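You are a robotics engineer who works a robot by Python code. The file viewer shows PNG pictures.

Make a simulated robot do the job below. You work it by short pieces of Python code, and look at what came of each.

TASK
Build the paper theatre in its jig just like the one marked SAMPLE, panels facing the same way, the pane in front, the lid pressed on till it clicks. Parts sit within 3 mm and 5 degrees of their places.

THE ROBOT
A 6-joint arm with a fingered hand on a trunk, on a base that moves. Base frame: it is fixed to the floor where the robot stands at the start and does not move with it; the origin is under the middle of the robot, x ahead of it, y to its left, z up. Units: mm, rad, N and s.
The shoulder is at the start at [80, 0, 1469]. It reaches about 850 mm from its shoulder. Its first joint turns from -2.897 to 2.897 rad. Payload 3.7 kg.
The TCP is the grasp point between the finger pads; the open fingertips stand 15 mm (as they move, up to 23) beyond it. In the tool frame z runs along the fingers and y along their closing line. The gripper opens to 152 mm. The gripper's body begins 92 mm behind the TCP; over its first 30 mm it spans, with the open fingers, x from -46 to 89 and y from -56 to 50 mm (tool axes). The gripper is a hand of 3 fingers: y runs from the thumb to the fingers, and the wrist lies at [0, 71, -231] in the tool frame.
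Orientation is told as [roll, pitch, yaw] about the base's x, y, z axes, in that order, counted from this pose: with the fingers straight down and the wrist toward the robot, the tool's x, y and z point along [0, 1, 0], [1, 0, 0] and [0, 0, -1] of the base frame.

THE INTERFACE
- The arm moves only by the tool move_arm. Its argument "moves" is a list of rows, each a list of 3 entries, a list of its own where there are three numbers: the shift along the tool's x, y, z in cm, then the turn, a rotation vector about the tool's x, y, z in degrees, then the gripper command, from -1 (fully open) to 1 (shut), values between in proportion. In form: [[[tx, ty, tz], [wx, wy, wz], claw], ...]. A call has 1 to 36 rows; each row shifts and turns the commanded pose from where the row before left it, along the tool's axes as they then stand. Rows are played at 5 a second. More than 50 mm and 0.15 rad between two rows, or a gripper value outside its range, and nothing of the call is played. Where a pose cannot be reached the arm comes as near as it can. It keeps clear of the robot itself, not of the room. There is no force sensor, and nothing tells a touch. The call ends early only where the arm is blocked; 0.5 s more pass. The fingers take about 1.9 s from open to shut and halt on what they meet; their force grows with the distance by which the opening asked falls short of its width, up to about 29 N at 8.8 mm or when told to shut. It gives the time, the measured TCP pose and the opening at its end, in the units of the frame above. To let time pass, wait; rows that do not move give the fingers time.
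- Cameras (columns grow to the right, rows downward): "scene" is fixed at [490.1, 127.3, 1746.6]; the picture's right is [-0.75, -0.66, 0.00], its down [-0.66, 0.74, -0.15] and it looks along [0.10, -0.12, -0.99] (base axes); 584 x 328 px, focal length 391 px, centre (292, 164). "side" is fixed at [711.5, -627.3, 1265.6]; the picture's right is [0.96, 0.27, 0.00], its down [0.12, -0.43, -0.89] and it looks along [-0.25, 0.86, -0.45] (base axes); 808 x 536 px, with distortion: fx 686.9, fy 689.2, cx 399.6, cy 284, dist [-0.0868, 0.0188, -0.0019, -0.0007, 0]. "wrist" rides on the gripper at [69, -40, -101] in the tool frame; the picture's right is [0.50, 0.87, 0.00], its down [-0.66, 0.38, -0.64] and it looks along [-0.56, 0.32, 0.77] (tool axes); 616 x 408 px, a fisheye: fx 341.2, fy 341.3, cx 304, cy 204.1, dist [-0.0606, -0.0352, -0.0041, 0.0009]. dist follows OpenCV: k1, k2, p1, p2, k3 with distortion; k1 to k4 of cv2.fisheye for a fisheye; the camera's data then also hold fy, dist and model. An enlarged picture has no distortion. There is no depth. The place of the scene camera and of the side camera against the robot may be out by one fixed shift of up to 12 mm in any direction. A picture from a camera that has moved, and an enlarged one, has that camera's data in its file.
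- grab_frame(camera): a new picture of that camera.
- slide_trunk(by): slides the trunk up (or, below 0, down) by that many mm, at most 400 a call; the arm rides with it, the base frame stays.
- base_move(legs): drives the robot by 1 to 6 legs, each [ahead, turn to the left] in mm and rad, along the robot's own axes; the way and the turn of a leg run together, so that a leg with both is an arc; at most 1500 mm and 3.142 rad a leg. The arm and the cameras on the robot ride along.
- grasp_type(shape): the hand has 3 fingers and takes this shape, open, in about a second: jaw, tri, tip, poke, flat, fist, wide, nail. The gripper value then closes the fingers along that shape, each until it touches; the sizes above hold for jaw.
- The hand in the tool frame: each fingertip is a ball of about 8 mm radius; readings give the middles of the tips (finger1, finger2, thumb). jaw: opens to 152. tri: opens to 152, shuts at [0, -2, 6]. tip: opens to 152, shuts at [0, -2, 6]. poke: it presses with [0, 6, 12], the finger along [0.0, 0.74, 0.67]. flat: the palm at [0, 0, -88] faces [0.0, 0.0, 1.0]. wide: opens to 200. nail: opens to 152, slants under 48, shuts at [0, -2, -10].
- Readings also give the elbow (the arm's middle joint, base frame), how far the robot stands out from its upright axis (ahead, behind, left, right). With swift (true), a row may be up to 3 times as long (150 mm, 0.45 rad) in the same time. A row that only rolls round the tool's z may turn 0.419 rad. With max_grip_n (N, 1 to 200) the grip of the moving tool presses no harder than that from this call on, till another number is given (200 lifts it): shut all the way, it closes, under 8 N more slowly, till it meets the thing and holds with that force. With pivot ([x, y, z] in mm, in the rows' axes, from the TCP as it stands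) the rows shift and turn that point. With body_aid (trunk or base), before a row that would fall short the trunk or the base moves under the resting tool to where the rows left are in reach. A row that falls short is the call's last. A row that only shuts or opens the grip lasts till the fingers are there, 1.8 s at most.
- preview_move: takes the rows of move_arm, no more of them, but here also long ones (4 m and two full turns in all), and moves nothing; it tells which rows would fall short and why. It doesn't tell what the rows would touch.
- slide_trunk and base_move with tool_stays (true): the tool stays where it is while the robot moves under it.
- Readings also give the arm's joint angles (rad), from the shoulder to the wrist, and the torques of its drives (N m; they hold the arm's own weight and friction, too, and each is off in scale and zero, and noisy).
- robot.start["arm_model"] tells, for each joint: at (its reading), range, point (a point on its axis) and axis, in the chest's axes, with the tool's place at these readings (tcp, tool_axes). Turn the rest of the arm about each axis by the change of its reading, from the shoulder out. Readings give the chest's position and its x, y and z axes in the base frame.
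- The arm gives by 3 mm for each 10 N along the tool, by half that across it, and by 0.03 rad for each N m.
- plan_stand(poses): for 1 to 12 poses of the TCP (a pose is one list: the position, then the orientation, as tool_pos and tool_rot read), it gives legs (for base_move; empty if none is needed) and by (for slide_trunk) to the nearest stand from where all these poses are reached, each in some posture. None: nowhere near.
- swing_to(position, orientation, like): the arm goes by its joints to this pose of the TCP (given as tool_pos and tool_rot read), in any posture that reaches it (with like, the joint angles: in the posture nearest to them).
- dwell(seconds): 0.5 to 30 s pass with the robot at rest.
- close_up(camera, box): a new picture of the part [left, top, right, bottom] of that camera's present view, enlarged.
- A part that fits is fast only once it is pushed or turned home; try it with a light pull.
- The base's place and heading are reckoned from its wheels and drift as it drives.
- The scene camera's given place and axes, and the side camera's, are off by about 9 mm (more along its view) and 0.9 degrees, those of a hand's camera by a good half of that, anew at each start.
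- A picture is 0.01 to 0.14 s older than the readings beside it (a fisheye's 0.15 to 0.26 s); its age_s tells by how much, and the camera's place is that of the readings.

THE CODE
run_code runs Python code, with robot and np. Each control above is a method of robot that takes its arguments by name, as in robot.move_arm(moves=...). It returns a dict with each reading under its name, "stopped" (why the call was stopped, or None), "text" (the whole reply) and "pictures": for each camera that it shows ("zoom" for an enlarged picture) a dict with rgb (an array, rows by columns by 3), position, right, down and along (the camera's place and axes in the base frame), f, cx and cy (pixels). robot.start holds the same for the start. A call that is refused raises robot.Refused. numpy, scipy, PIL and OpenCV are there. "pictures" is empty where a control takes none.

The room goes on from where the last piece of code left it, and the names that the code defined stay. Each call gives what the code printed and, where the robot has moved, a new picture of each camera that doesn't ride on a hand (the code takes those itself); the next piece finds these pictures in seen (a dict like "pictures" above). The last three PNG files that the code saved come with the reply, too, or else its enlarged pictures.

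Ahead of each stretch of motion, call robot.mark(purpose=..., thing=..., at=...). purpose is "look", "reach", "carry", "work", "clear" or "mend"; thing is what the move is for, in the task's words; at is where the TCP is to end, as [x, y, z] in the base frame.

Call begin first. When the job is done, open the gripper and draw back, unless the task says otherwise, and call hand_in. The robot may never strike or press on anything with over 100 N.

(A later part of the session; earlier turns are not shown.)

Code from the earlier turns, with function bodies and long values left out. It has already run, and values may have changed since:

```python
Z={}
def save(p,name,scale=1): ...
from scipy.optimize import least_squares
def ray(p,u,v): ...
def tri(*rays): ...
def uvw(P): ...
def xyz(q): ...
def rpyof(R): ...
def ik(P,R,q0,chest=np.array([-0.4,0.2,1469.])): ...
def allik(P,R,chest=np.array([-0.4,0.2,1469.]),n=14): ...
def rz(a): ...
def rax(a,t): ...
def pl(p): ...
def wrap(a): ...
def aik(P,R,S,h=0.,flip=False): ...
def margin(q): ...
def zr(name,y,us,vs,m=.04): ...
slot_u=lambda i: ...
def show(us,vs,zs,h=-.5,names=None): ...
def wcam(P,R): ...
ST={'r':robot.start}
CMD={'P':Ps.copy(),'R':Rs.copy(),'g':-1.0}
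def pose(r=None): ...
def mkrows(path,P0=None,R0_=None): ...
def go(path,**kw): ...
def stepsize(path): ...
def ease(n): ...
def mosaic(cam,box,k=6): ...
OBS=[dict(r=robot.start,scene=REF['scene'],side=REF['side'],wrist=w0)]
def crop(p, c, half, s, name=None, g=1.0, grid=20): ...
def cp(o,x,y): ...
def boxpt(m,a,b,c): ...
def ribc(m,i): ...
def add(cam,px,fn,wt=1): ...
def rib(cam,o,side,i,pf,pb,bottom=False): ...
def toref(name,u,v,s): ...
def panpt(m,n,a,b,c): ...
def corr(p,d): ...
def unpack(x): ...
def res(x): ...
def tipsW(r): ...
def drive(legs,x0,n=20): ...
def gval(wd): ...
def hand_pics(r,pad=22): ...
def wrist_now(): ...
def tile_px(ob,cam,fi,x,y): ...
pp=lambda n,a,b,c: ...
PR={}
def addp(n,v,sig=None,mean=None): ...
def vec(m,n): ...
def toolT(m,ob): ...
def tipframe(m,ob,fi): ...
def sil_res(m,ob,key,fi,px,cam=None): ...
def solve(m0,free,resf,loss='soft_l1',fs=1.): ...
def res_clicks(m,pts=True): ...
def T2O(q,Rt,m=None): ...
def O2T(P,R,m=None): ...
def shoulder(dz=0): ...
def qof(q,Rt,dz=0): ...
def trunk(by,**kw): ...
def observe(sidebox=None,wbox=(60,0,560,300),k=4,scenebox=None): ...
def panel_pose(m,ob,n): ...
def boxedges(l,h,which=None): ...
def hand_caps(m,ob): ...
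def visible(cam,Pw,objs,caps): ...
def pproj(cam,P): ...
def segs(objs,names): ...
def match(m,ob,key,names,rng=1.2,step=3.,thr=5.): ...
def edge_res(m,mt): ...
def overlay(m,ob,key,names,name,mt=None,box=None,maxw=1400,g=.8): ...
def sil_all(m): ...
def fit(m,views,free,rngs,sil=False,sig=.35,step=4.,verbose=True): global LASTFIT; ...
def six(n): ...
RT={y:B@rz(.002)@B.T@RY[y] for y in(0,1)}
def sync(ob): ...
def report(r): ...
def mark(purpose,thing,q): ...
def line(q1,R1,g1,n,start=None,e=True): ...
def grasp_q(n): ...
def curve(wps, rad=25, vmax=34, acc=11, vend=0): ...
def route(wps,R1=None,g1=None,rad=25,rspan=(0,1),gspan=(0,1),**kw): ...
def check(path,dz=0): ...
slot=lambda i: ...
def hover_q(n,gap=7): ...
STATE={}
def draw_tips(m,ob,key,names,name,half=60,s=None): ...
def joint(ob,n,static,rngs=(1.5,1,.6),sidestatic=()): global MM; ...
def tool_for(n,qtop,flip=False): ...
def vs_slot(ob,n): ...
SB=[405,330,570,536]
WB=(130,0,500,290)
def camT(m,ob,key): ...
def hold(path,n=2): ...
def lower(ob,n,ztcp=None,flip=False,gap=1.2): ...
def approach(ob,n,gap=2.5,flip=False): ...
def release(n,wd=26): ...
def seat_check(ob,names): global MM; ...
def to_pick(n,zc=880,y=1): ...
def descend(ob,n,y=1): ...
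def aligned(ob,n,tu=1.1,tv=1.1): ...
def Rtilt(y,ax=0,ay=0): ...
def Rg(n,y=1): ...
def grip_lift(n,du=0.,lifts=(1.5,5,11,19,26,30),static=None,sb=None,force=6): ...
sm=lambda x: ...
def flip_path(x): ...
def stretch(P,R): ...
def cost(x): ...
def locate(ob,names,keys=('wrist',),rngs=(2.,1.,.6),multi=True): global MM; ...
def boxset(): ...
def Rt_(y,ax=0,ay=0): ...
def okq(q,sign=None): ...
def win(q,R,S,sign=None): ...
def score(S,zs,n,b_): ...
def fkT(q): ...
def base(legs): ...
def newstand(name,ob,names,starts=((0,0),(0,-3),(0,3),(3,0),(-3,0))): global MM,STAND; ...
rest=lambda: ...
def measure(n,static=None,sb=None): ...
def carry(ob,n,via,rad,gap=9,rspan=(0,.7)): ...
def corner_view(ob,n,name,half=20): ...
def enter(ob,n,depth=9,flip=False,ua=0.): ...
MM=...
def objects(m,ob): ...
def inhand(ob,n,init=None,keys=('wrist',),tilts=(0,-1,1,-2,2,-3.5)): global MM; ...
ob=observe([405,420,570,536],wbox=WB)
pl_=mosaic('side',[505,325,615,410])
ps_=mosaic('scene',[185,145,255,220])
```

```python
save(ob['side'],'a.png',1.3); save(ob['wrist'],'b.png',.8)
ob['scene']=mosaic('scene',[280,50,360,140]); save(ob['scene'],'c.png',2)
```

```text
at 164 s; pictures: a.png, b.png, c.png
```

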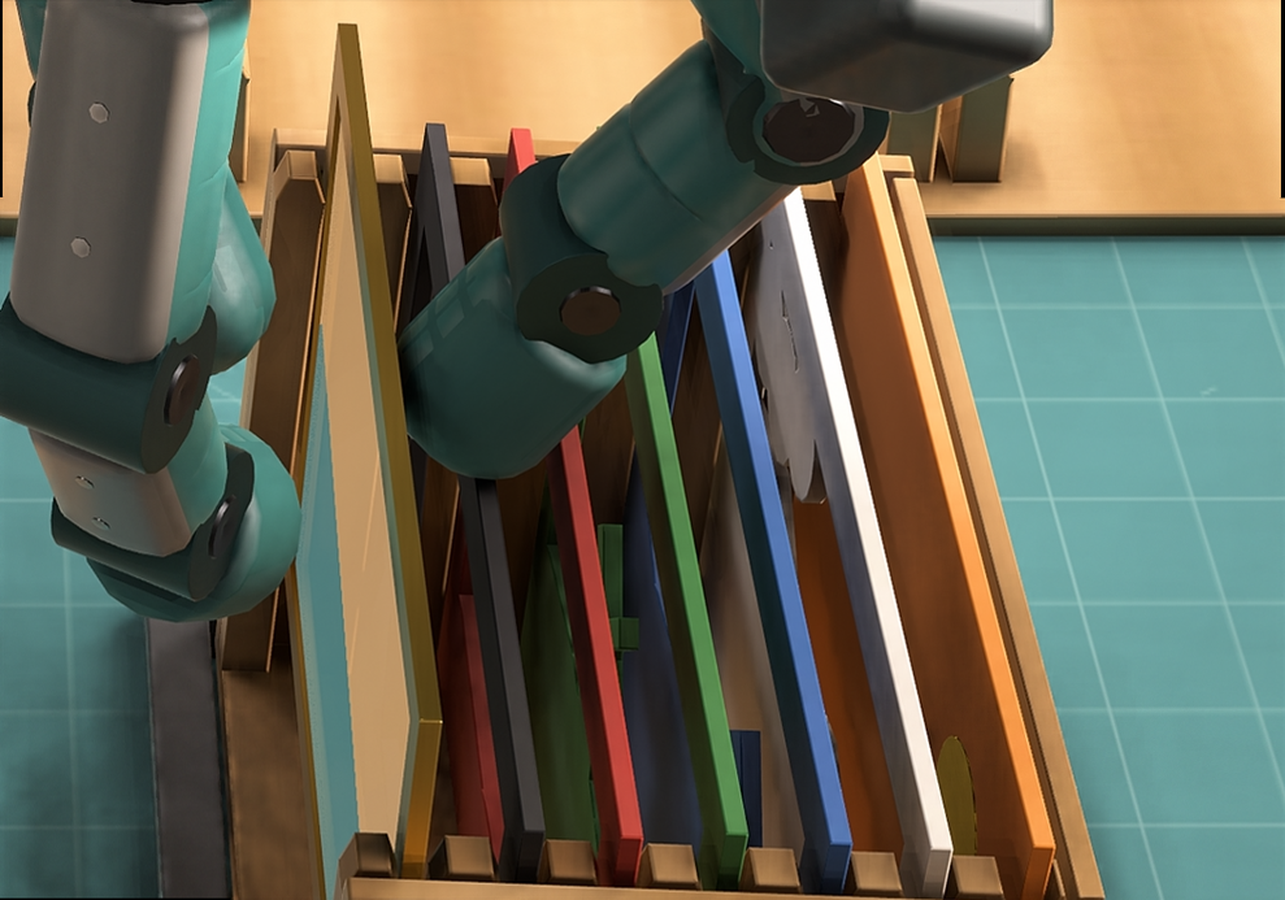

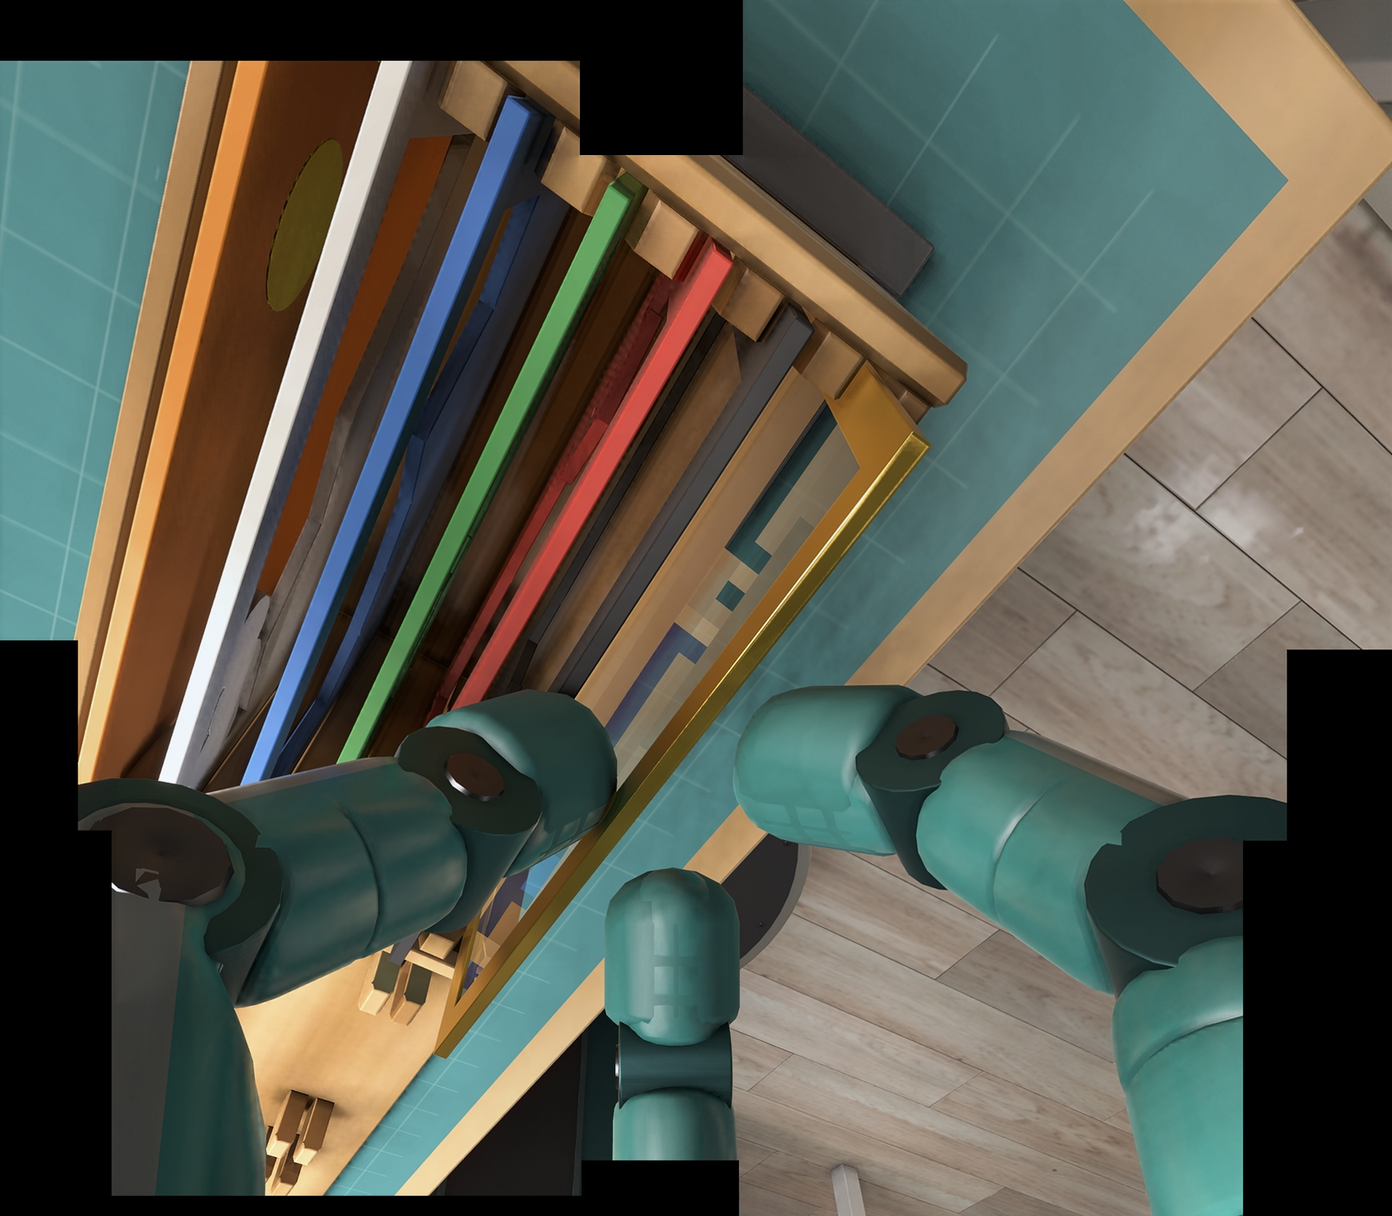

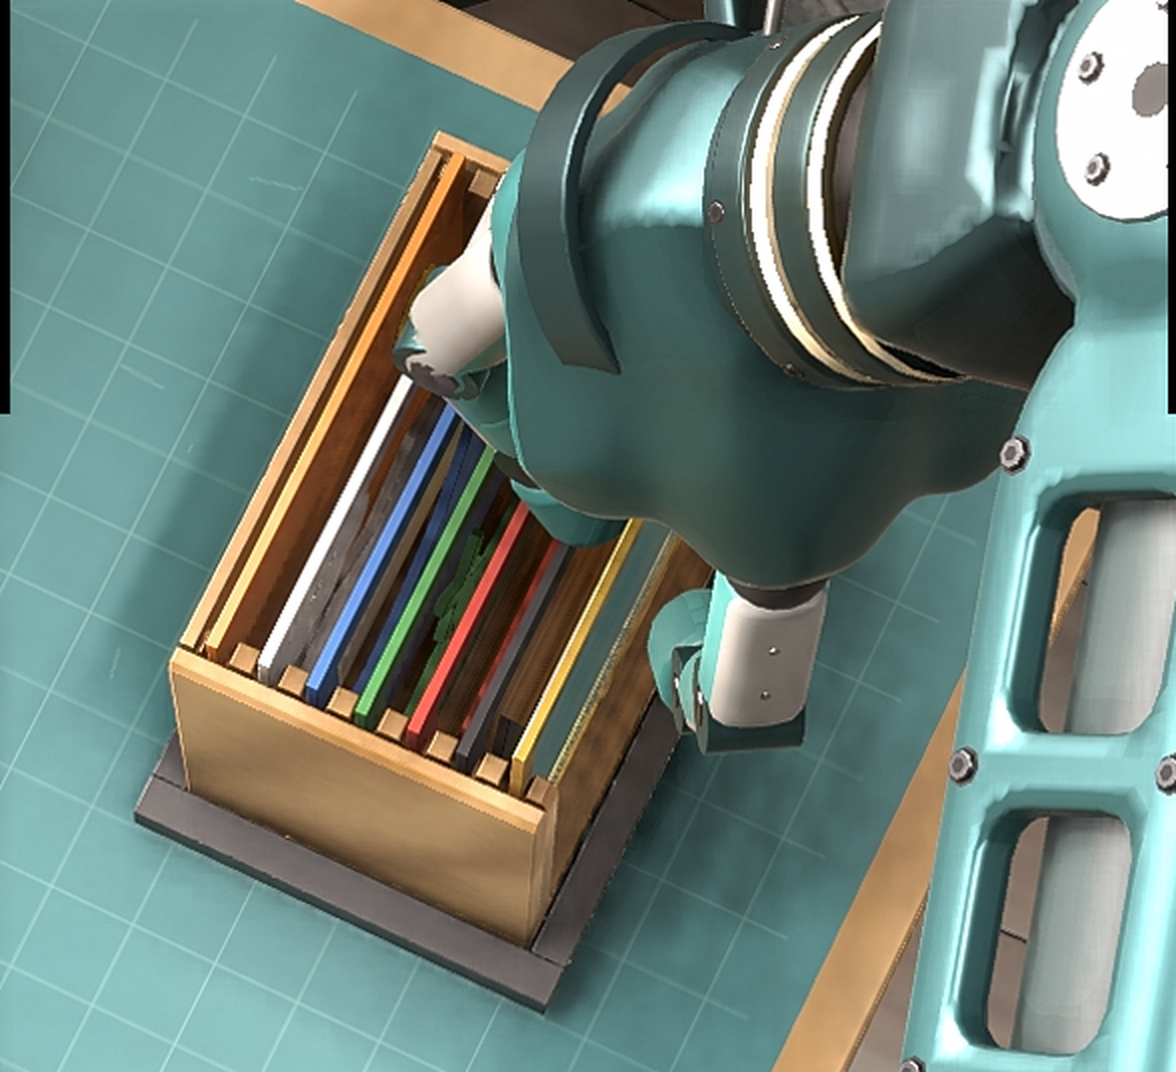

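```python
mark('mend','theatre box (tilted by the thumb)',uvw(CMD['P'])+[-2,0,18])
q0=uvw(CMD['P'])
r=go(hold([(xyz(q0+[du,0,dz]),CMD['R'],CMD['g']) for du,dz in[(-.7,1),(-1.4,2.2),(-2,3.6),(-2,5.5),(-2,9),(-2,14),(-2,18)]]))
ob=observe([405,420,570,536],wbox=WB,scenebox=[280,50,360,140]); ob['state']=dict(STATE); locate(ob,boxset())
save(ob['side'],'a.png',1.1); overlay(MM,ob,'wrist',boxset()+['pane'],'b.png',maxw=1100); save(ob['scene'],'c.png',1.6)
```

```text
t 165.9 stopped None T [ 552.98 -336.83  867.69] w 19.9 q [-0.124, 0.538, 0.0, 1.293, 0.67, -1.627, 1.962] chest z 1340.4
   reading - cmd [ 0.51 -3.01 -0.81] [-0.44 -0.04 -0.03] tips [[15.7, 8.9, 6.7], [-16.4, 8.6, 5.9], [1.1, -19.8, 6.3]]
inl 338 tool by sight [ 554.   -334.95  867.45] minus cmd [ 1.52 -1.13 -1.05] [-0.35  0.1  -0.13] E [ 1.01  1.89 -0.24]
at 166 s; pictures: scene, side, a.png, b.png, c.png
```

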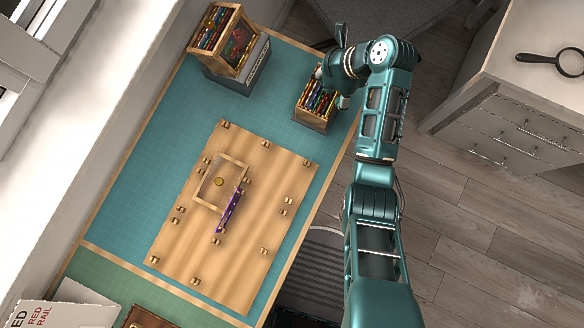

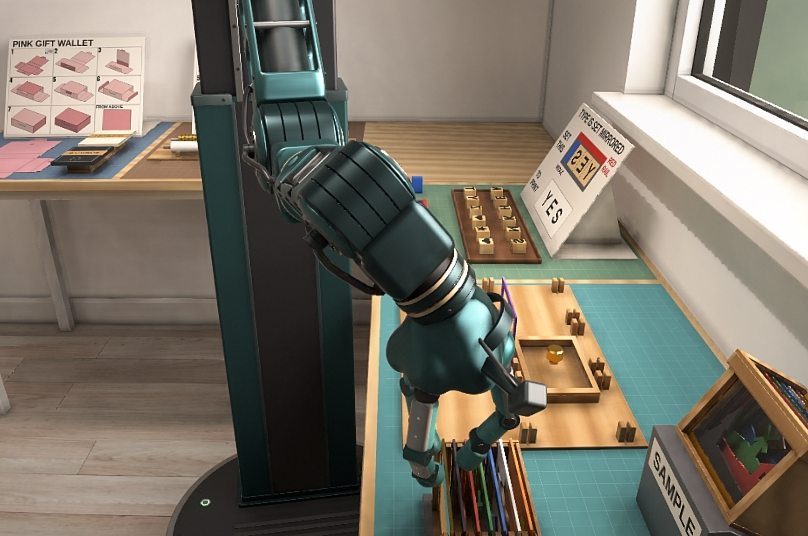

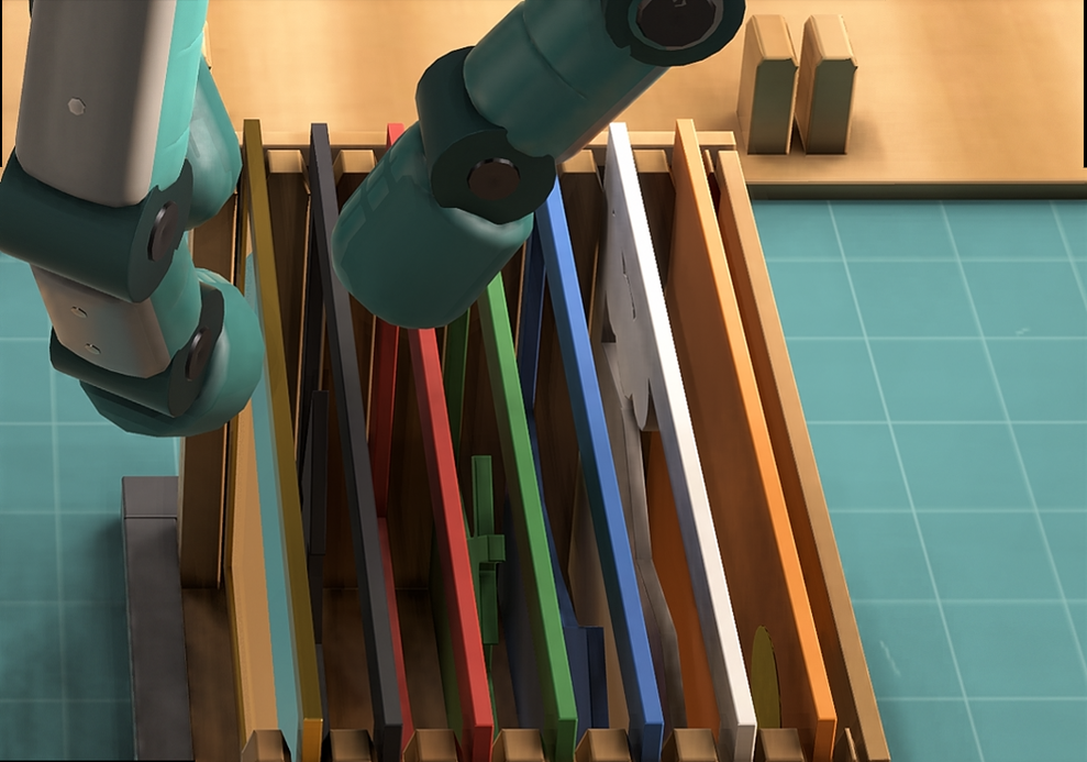

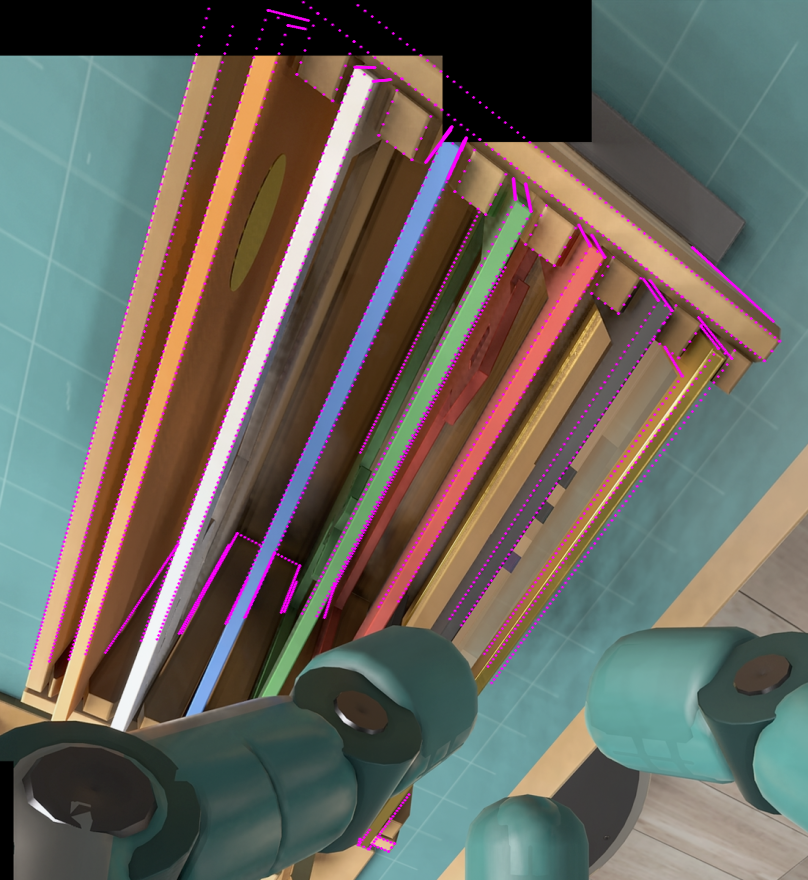

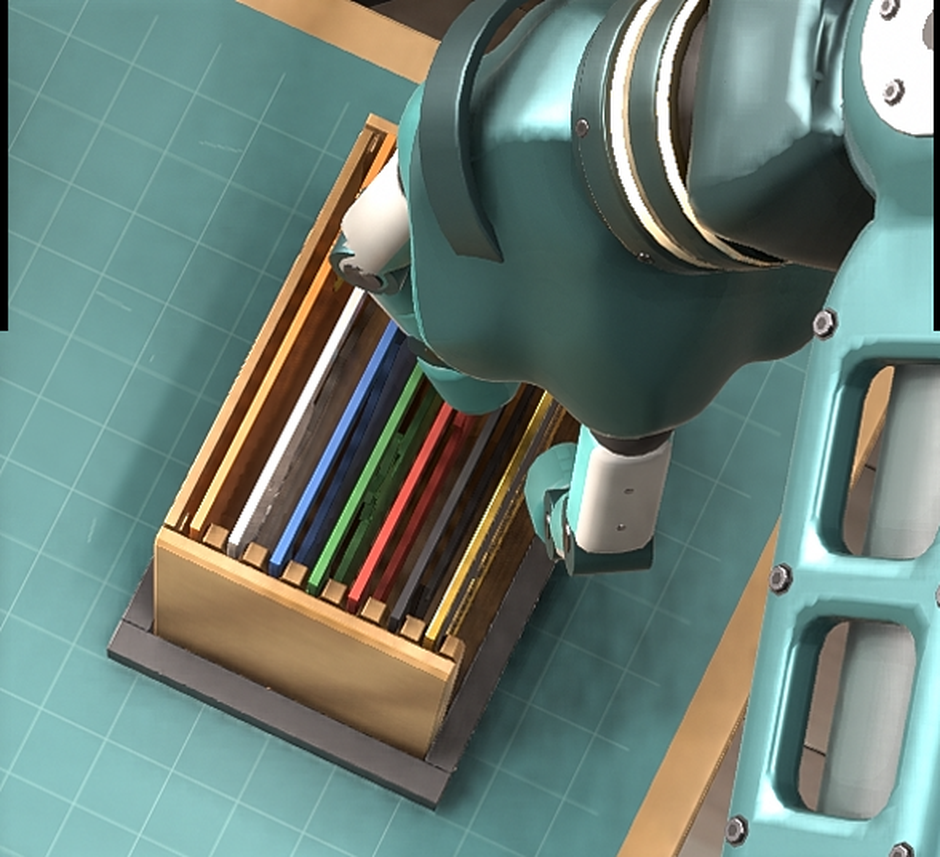

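```python
def camZ(name):
    p=Z[name]
    if name.startswith('w'):
        o_=dict(OBS[1]); o_['wrist']=p; return camT(MM,o_,'wrist')
    return corr(p,vec(MM,'side' if name.startswith('side') else 'scene'))
def RZ(name,u,v,s): return ray(camZ(name),(u+.5)/s-.5,(v+.5)/s-.5)
pts={'base FL':[('w_samp',549,32,2),('side_samp',297,337,1.5),('s_front',568,637,2)],
'base FR':[('w_samp',152,760,2),('s_front',857,105,2)],
'floor FL':[('w_samp',578,53,2),('side_samp',311,318,1.5)],
'lid FR top':[('w_samp',695,1120,2),('side_samp',1144,414,1.5),('s_top',733,48,2)],
'lid FL top':[('w_samp',1213,430,2),('s_front',274,368,2)],
'lid BR top':[('s_top',408,15,2)],'lid BL top':[('s_top',80,600,2)]}
X_={}
for k,L in pts.items():
    if len(L)>1: P,e=tri(*[RZ(*a) for a in L]); X_[k]=uvw(P); print(k,X_[k],np.round(e,2))
# tilt from known lid depth
def f_(t):
    o,d=RZ(*pts['lid BR top'][0]); P=xyz(X_['lid FR top']+2*MM['LD']*np.array([np.cos(t[0]),0,-np.sin(t[0])])); return np.cross(P-o,d)
t_=least_squares(f_,[.5]).x[0]; up_=np.array([np.sin(t_),0,np.cos(t_)]); dd_=np.array([np.cos(t_),0,-np.sin(t_)]); print('tilt',np.degrees(t_))
for k in X_: print(k,round((X_[k]-X_['base FL'])@up_,2),round((X_[k]-X_['base FL'])@dd_,2))
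cs_=corr(pl_,vec(MM,'side')); kc=xyz([MM['lid_u'],MM['lid_v'],0])
def onaxis(u,v):
    o,d=ray(cs_,u/1.6,v/1.6); t=((kc-o)[:2]@d[:2])/(d[:2]@d[:2]); return uvw(o+d*t)
for nm,px in [('top c',(474,221)),('head L',(394,238)),('head R',(555,238)),('head bot L',(388,300)),('head bot R',(549,300)),('stem L',(417,350)),('stem R',(503,350))]: print(nm,onaxis(*px))
print(MM['lid_u'],MM['lid_v'],MM['lid_z'],MM['LH'],MM['bz']-MM['H'])
```

```text
base FL [ 787.19 -270.25  840.4 ] [0.22 0.21 0.1 ]
base FR [ 786.59 -397.34  840.69] [0.24 0.24]
floor FL [ 788.76 -270.35  844.58] [0.27 0.27]
lid FR top [ 830.52 -400.34  931.35] [1.39 1.2  0.7 ]
lid FL top [ 831.25 -265.91  929.15] [0.68 0.68]
tilt 29.071914043603034
base FL 0.0 0.0
base FR -0.04 -0.66
floor FL 4.41 -0.65
lid FR top 100.55 -6.32
lid FL top 98.98 -4.61
top c [724.   -33.69 784.11]
head L [713.84 -30.97 779.56]
head R [734.71 -36.89 783.38]
head bot L [714.07 -31.03 769.3 ]
head bot R [735.04 -36.99 773.22]
stem L [718.74 -32.25 761.73]
stem R [729.99 -35.44 763.87]
724.4314870963426 -33.81651161640249 761.796287548707 17.112961391431977 745.2348054929296
at 166 s; pictures: none, as the robot has not moved
```

```python
import inspect
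print(ST['r']['text'] if 'text' in ST['r'] else ST['r'])
save(robot.grab_frame(camera='side')['pictures']['side'],'a.png',1.5)
save(mosaic('side',[490,315,640,420]),'b.png',1.3)
save(robot.grab_frame(camera='scene')['pictures']['scene'],'c.png',2)
```

```text
time_s: 165.9
tool_pos: [611.8, -177.9, 868.1]
tool_rot: [-0.03, -0.007, -2.872]
width: 19.9
shape: jaw
fingertips: [[15.7, 8.9, 6.7], [-16.4, 8.6, 5.9], [1.1, -19.8, 6.3]]
joint angles: [-0.124, 0.538, 0.0, 1.293, 0.67, -1.627, 1.962]
joint torques: [-0.21, 10.95, -0.22, 6.36, 0.77, 0.18, -0.08]
elbow: [414.4, 22.2, 1063.5]
joints allow a turn about the tool's z of: [1.047, -0.873]
trunk travel left (down, up): [-701.0, 139.0]
robot x, y, heading: [275.3, 273.8, -1.152]
stands out: [651.0, 268.0, 304.0, 304.0]
chest position: [275.3, 271.5, 1340.4]
chest axes: [[0.4054, -0.9142, -0.0002], [0.9142, 0.4054, -0.0001], [0.0001, -0.0001, 1.0]]
at 166 s; pictures: a.png, b.png, c.png
```

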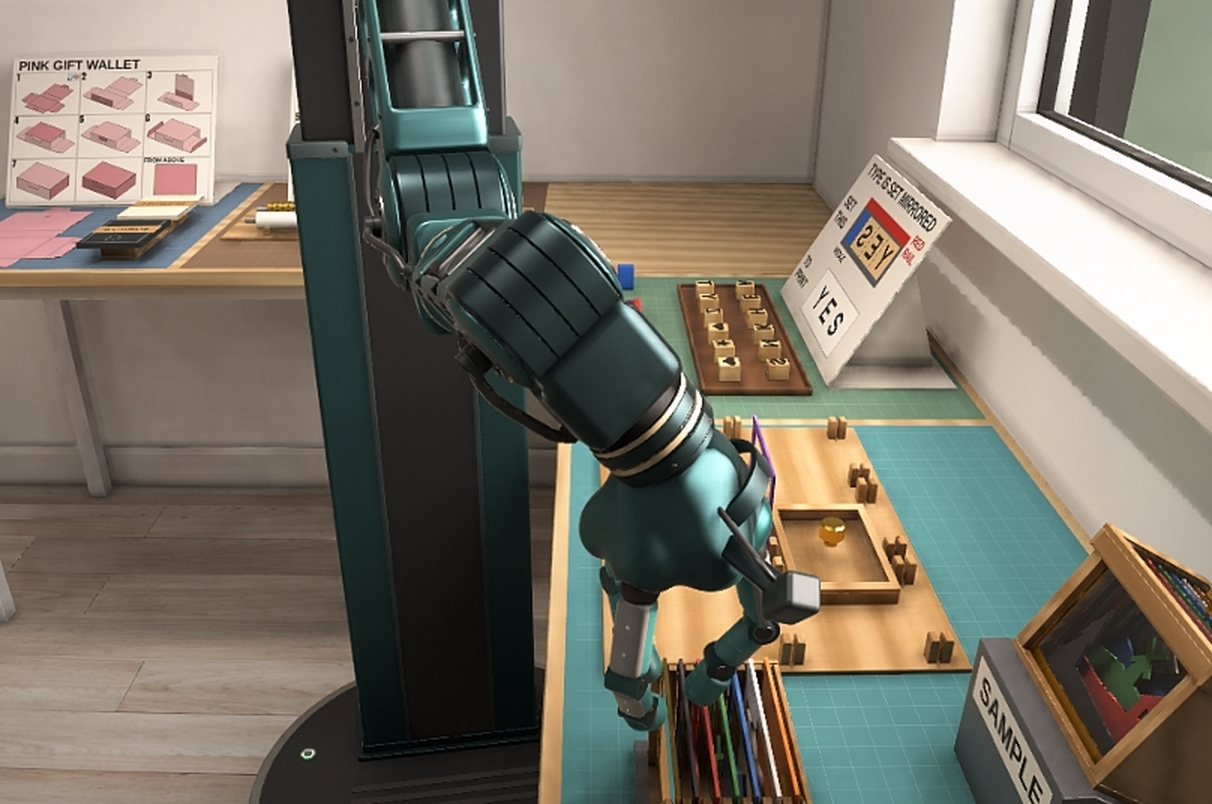

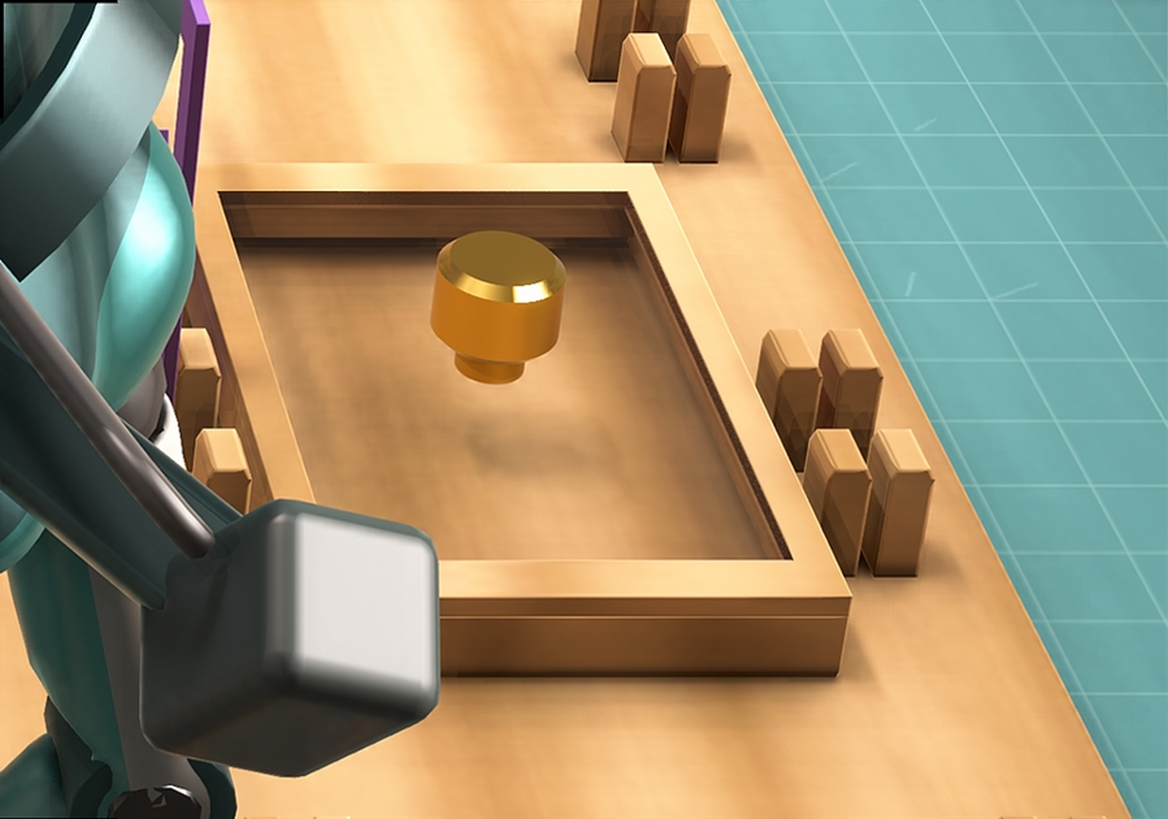

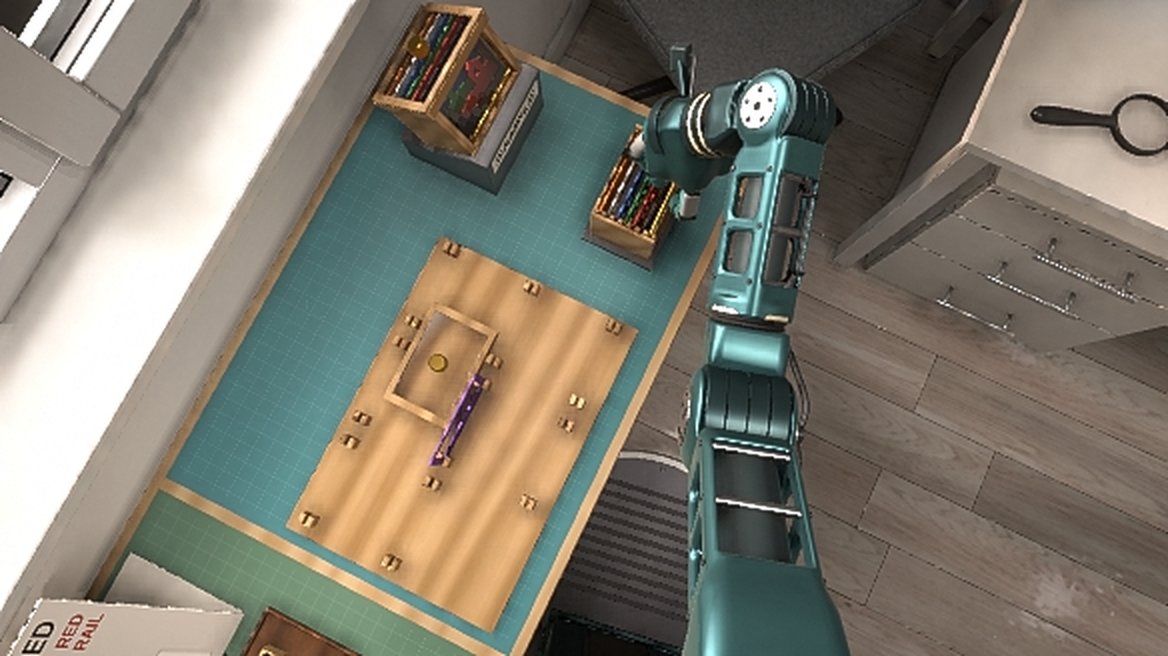

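```python
sync(ob); print(uvw(CMD['P']))
RL=rz(np.radians(-8))@RT[1]
lu,lv=MM['lid_u'],MM['lid_v']
qa=np.array([lu,lv,808.])-uvw(RL@np.array([0,-1.,0]))
print(qa)
p=route([[575,-320,885],[715,-130,885],[qa[0],qa[1],870],qa],RL,gval(44),rad=30,rspan=(.05,.7),gspan=(.1,.7))
print(check(p))
for P,R,g in p: print(uvw(P),np.round(qof(uvw(P),R),2))
print(qof([qa[0],qa[1],778.8],RL),margin(qof([qa[0],qa[1],778.8],RL)))
print(qof([591.8,-334.5,857],RL),margin(qof([591.8,-334.5,857],RL)))
print([ (j['range']) for j in robot.start['arm_model']['joints']] if 'joints' in robot.start['arm_model'] else robot.start['arm_model'])
```

```text
[ 554.   -334.95  867.45]
[723.44 -33.68 808.  ]
(0.109, (15, np.float64(32.996588353135856), np.float64(0.01988922551219762)))
[ 561.23 -329.5   873.1 ] [-0.14  0.53  0.    1.33  0.67 -1.64  2.  ]
[ 575.69 -316.24  881.34] [-0.18  0.51  0.    1.4   0.66 -1.65  2.06]
[ 595.8  -291.78  885.  ] [-0.25  0.46  0.    1.5   0.63 -1.64  2.15]
[ 615.37 -265.21  885.  ] [-0.32  0.41  0.    1.59  0.6  -1.62  2.24]
[ 634.94 -238.65  885.  ] [-0.39  0.36  0.    1.66  0.56 -1.59  2.32]
[ 654.52 -212.09  885.  ] [-0.47  0.33  0.    1.72  0.52 -1.56  2.41]
[ 674.09 -185.52  885.  ] [-0.56  0.3   0.    1.76  0.46 -1.53  2.49]
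[ 693.66 -158.96  885.  ] [-0.65  0.28  0.    1.79  0.4  -1.49  2.58]
[ 710.4  -130.67  884.01] [-0.74  0.26  0.    1.82  0.34 -1.46  2.67]
[717.73 -98.87 880.15] [-0.83  0.22  0.    1.86  0.28 -1.43  2.76]
[720.57 -66.39 875.09] [-0.91  0.17  0.    1.9   0.22 -1.41  2.83]
[723.02 -38.53 859.99] [-0.99  0.13  0.    1.9   0.18 -1.35  2.89]
[723.44 -33.68 832.55] [-1.01  0.11  0.    1.82  0.17 -1.25  2.89]
[723.44 -33.68 814.94] [-1.01  0.1   0.    1.77  0.18 -1.19  2.88]
[723.44 -33.68 808.  ] [-1.01  0.09  0.    1.74  0.18 -1.16  2.87]
[-1.01  0.09  0.    1.64  0.19 -1.05  2.85] 0.1531047709231057
[-0.21  0.51  0.    1.3   0.6  -1.44  2.12] 0.565954128718654
{'at': [-0.05219, 0.12828, 0.0, 1.16274, 0.03718, -1.9881, 0.0555], 'range': [[-2.86234, 2.86234], [-1.15192, 2.16421], [0.0, 0.0], [0.03491, 2.56563], [-2.86234, 2.86234], [-2.00713, 0.95993], [-3.00197, 3.00197]], 'point': [[80.0, 0.0, 98.3], [80.0, 0.0, 0.1], [93.1, 0.7, -101.5], [158.3, 4.1, -334.0], [229.0, 7.8, -390.8], [399.8, 16.7, -439.9], [354.9, 16.7, -493.5]], 'axis': [[0.0, 0.0, -1.0], [0.0522, -0.9986, 0.0], [0.0, 0.0, 0.0], [0.0522, -0.9986, 0.0], [0.9598, 0.0502, -0.2761], [0.0419, -0.9985, -0.0357], [-0.6426, 0.0004, -0.7662]], 'slides': [False, False, False, False, False, False, False], 'tcp': [329.2, 16.8, -670.5], 'tool_axes': [[0.0006, 1.0, 0.0001], [1.0, -0.0006, 0.0003], [0.0003, 0.0001, -1.0]]}
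at 166 s; pictures: none, as the robot has not moved
```

```python
RL=rz(np.radians(-10))@RT[1]
qa=np.array([lu,lv,808.])-uvw(RL@np.array([0,-1.,0]))
p=hold(route([[572,-322,885],[718,-130,885],[qa[0],qa[1],865],qa],RL,gval(42),rad=30,rspan=(.05,.7),gspan=(.1,.7)))
print(check(p))
mark('reach','lid',[qa[0],qa[1],778.8])
r=go(p)
ob=observe(sidebox=SB,wbox=(100,0,540,330),scenebox=[280,50,360,140]); ob['state']=dict(STATE)
save(ob['wrist'],'a.png',.7); save(ob['side'],'b.png'); save(ob['scene'],'c.png',1.5)
```

```text
(0.072, (17, np.float64(32.83979228478401), np.float64(0.02409455686968313)))
t 169.4 stopped None T [722.27 -34.71 808.03] w 39.5 q [-1.011, 0.091, 0.0, 1.749, 0.152, -1.159, 2.911] chest z 1340.4
   reading - cmd [-1.18 -1.07  0.03] [-0.01  0.15  0.14] tips [[25.4, 14.1, 5.9], [-24.9, 13.8, 6.3], [-0.1, -29.1, 6.3]]
at 169 s; pictures: scene, side, a.png, b.png, c.png
```

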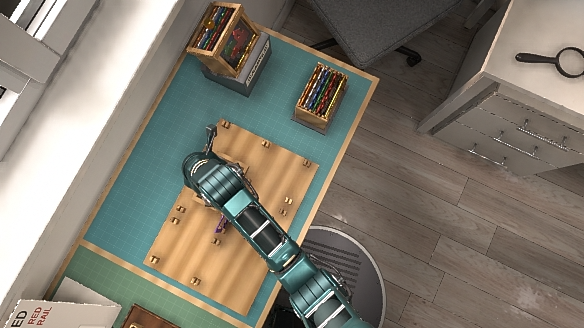

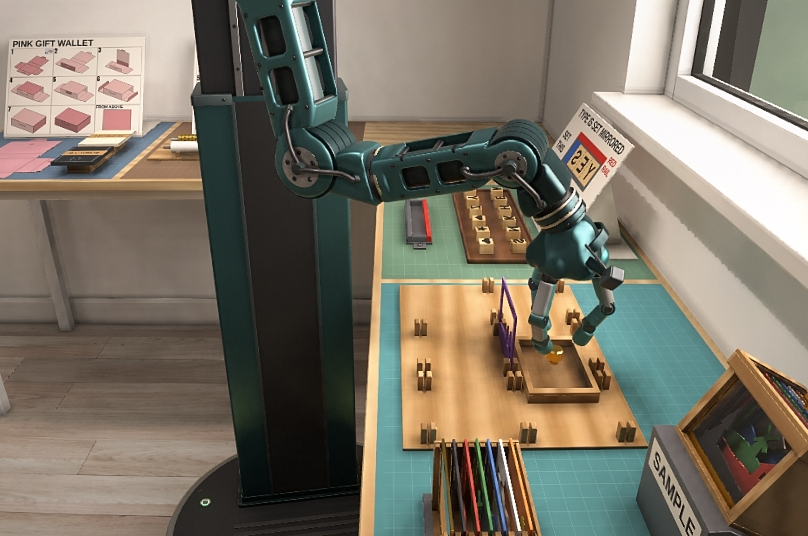

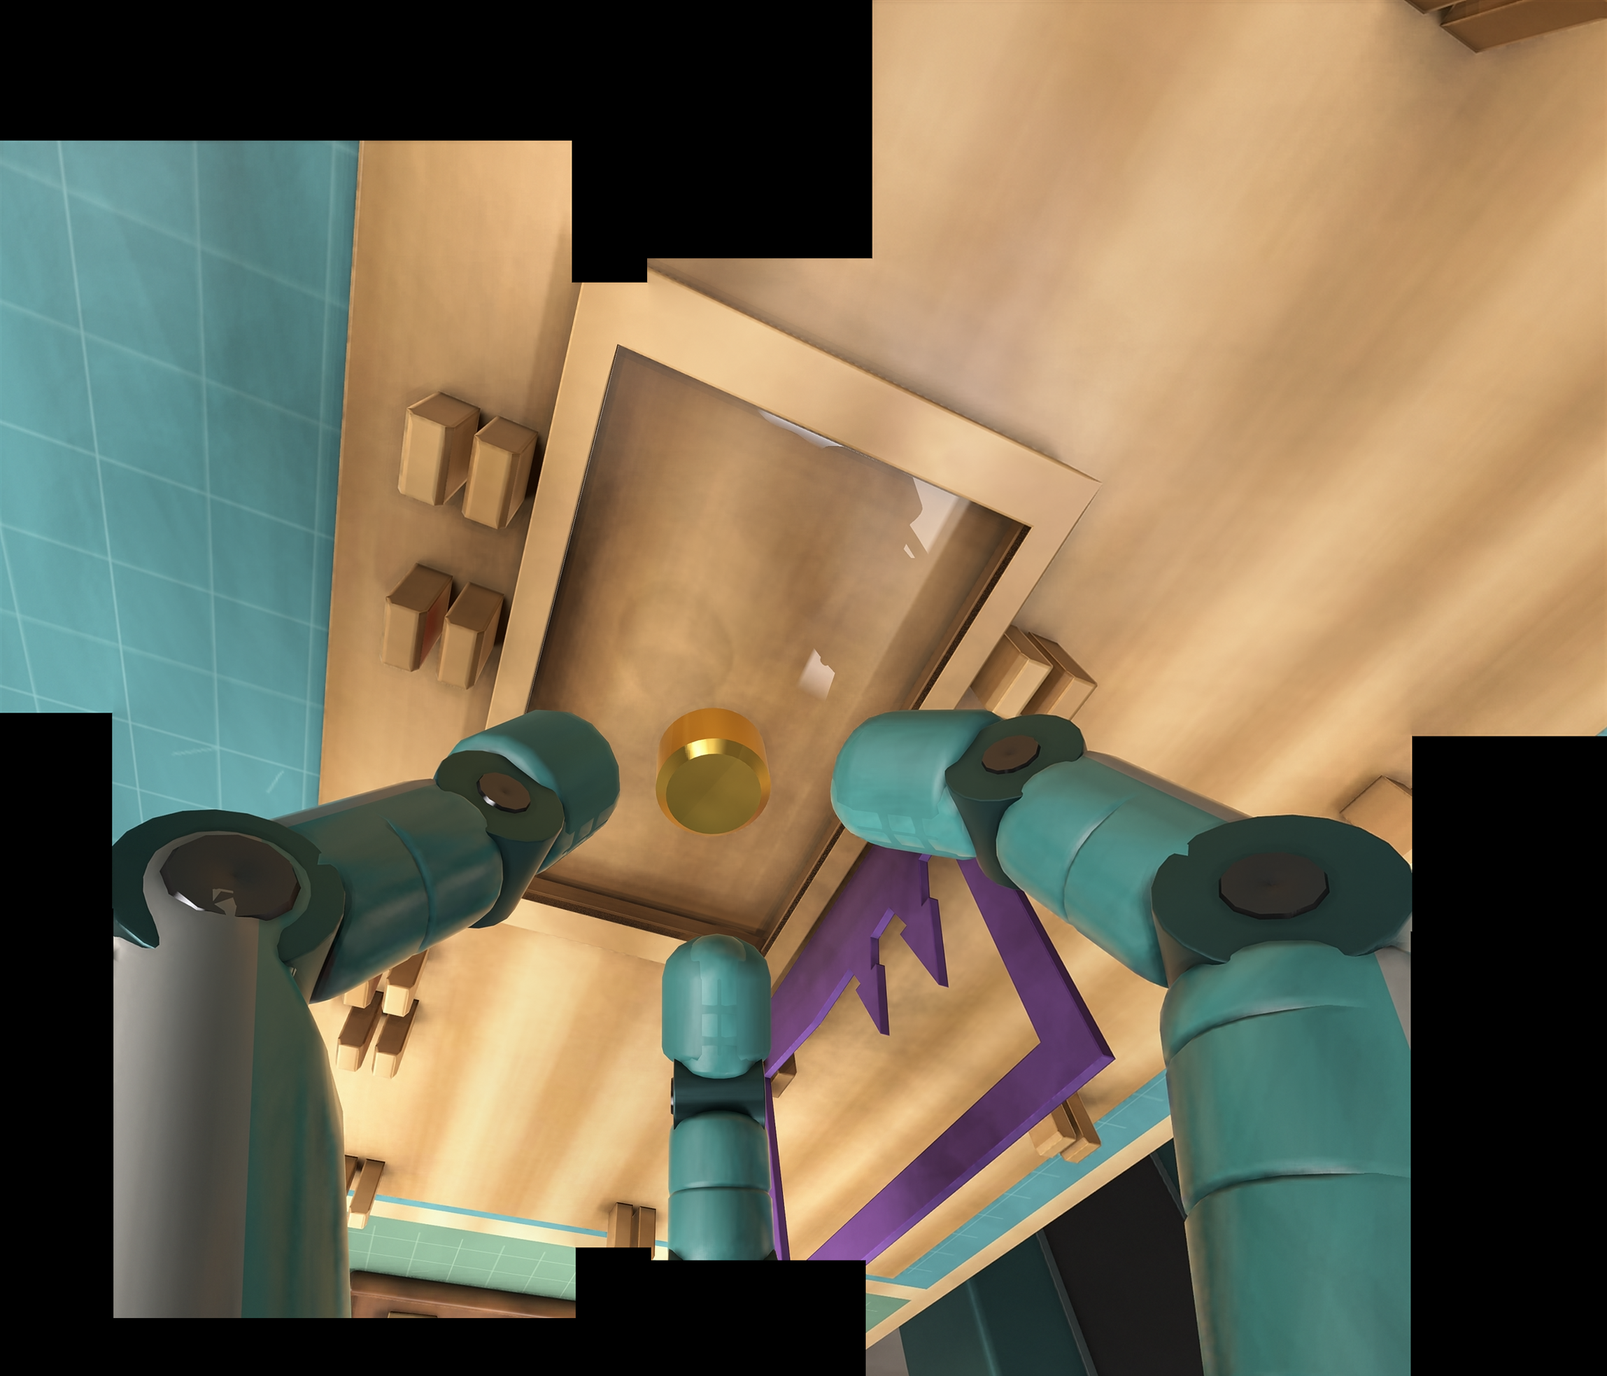

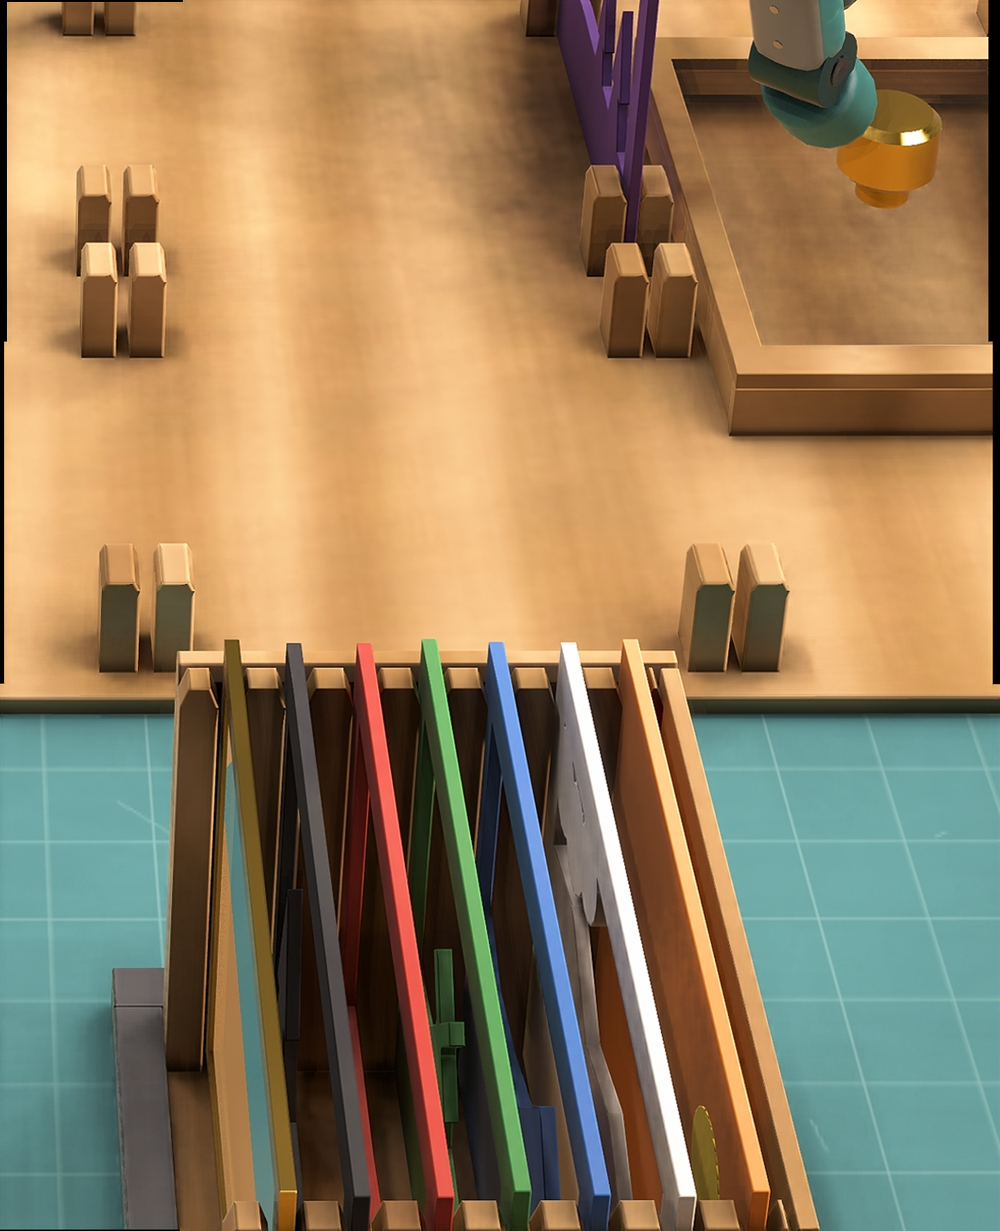

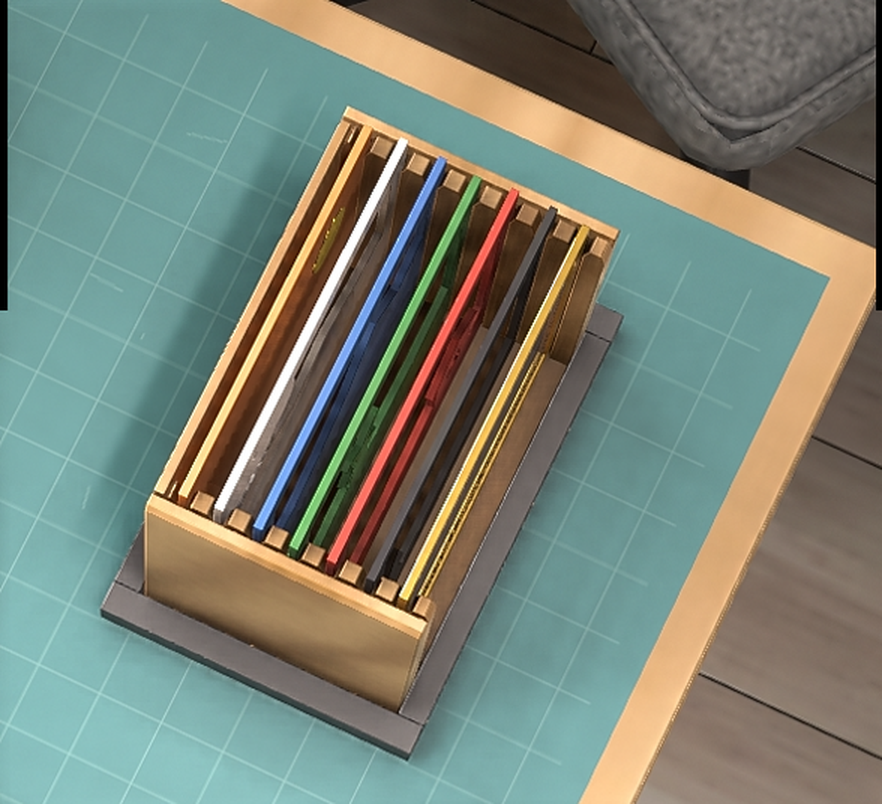

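```python
ob_l=ob
old={k:MM[k] for k in('bu','bv','bz','byaw')}
names=['box']+list(STATE)
print({k:PR.get(k) for k in('bu','bv','bz','byaw','Spane0','Sblack0','Sblack3')})
for j in range(6):
    if 'Spane%d'%j not in PR: addp('Spane%d'%j,0.,PR['Sblack%d'%j][1])
m=fit(MM,[(ob,'side',['box']),(ob,'scene',['box'])],['bu','bv','byaw'],(1.2,.8,.5),step=2.)
print(old,{k:m[k] for k in old})
fr=sum([six('S'+n) for n in STATE],[])
m=fit(m,[(ob,'side',names),(ob,'scene',names)],['bu','bv','byaw']+fr,(1.2,.8,.5),step=2.)
print({k:m[k] for k in old})
for n in STATE: print(n,vec(m,'S'+n)[:3],np.degrees(vec(m,'S'+n)[3:]))
MM=m
locate(ob,['lid','board'])
overlay(MM,ob,'side',names,'a.png');overlay(MM,ob,'scene',names,'b.png');overlay(MM,ob,'wrist',['lid','board'],'c.png')
```

```text
{'bu': None, 'bv': None, 'bz': None, 'byaw': None, 'Spane0': (0.0, 1.0), 'Sblack0': (0.0, 1.0), 'Sblack3': (0.0, 0.01)}
  view 56 side {'box': (249, 0.05)}
  view 56 scene {'box': (463, 0.1)}
{'bu': np.float64(550.9286916871511), 'bv': np.float64(-334.47347348685776), 'bz': np.float64(829.0716470143474), 'byaw': np.float64(2.0092557138950843e-05)} {'bu': np.float64(550.8859624117181), 'bv': np.float64(-334.63378588894153), 'bz': np.float64(829.0716470143474), 'byaw': np.float64(0.0013035972746110876)}
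  view 56 side {'green': (56, 0.03), 'box': (249, 0.05), 'black': (57, 0.1), 'white': (63, 0.03), 'blue': (56, 0.03), 'pane': (127, 0.05), 'orange': (57, 0.02), 'red': (71, 0.05)}
  view 56 scene {'green': (78, 0.09), 'box': (453, 0.1), 'black': (78, 0.05), 'white': (63, 0.15), 'blue': (66, 0.1), 'pane': (204, 0.19), 'orange': (61, 0.1), 'red': (81, 0.1)}
{'bu': np.float64(550.876335214322), 'bv': np.float64(-334.6323497656776), 'bz': np.float64(829.0716470143474), 'byaw': np.float64(0.0012317093530311378)}
black [-0.56 -0.45 -0.27] [-0.03  0.07  0.04]
white [ 0.16 -0.25 -0.44] [ 0.02 -0.18 -0.02]
green [-0.37  0.51 -0.37] [0.   0.47 0.01]
red [-0.06 -0.45 -0.37] [-0.08  0.03 -0.05]
blue [-0.53 -0.1  -0.41] [ 0.02 -0.06  0.02]
orange [-0.57  0.46 -0.39] [ 0.01 -0.03  0.01]
pane [ 0.36  0.22 -0.12] [-0.34  0.   -0.07]
inl 108 tool by sight [723.05 -33.08 808.37] minus cmd [-0.4   0.57  0.37] [0.08 0.16 0.12] E [0.78 1.64 0.34]
at 169 s; pictures: a.png, b.png, c.png
```

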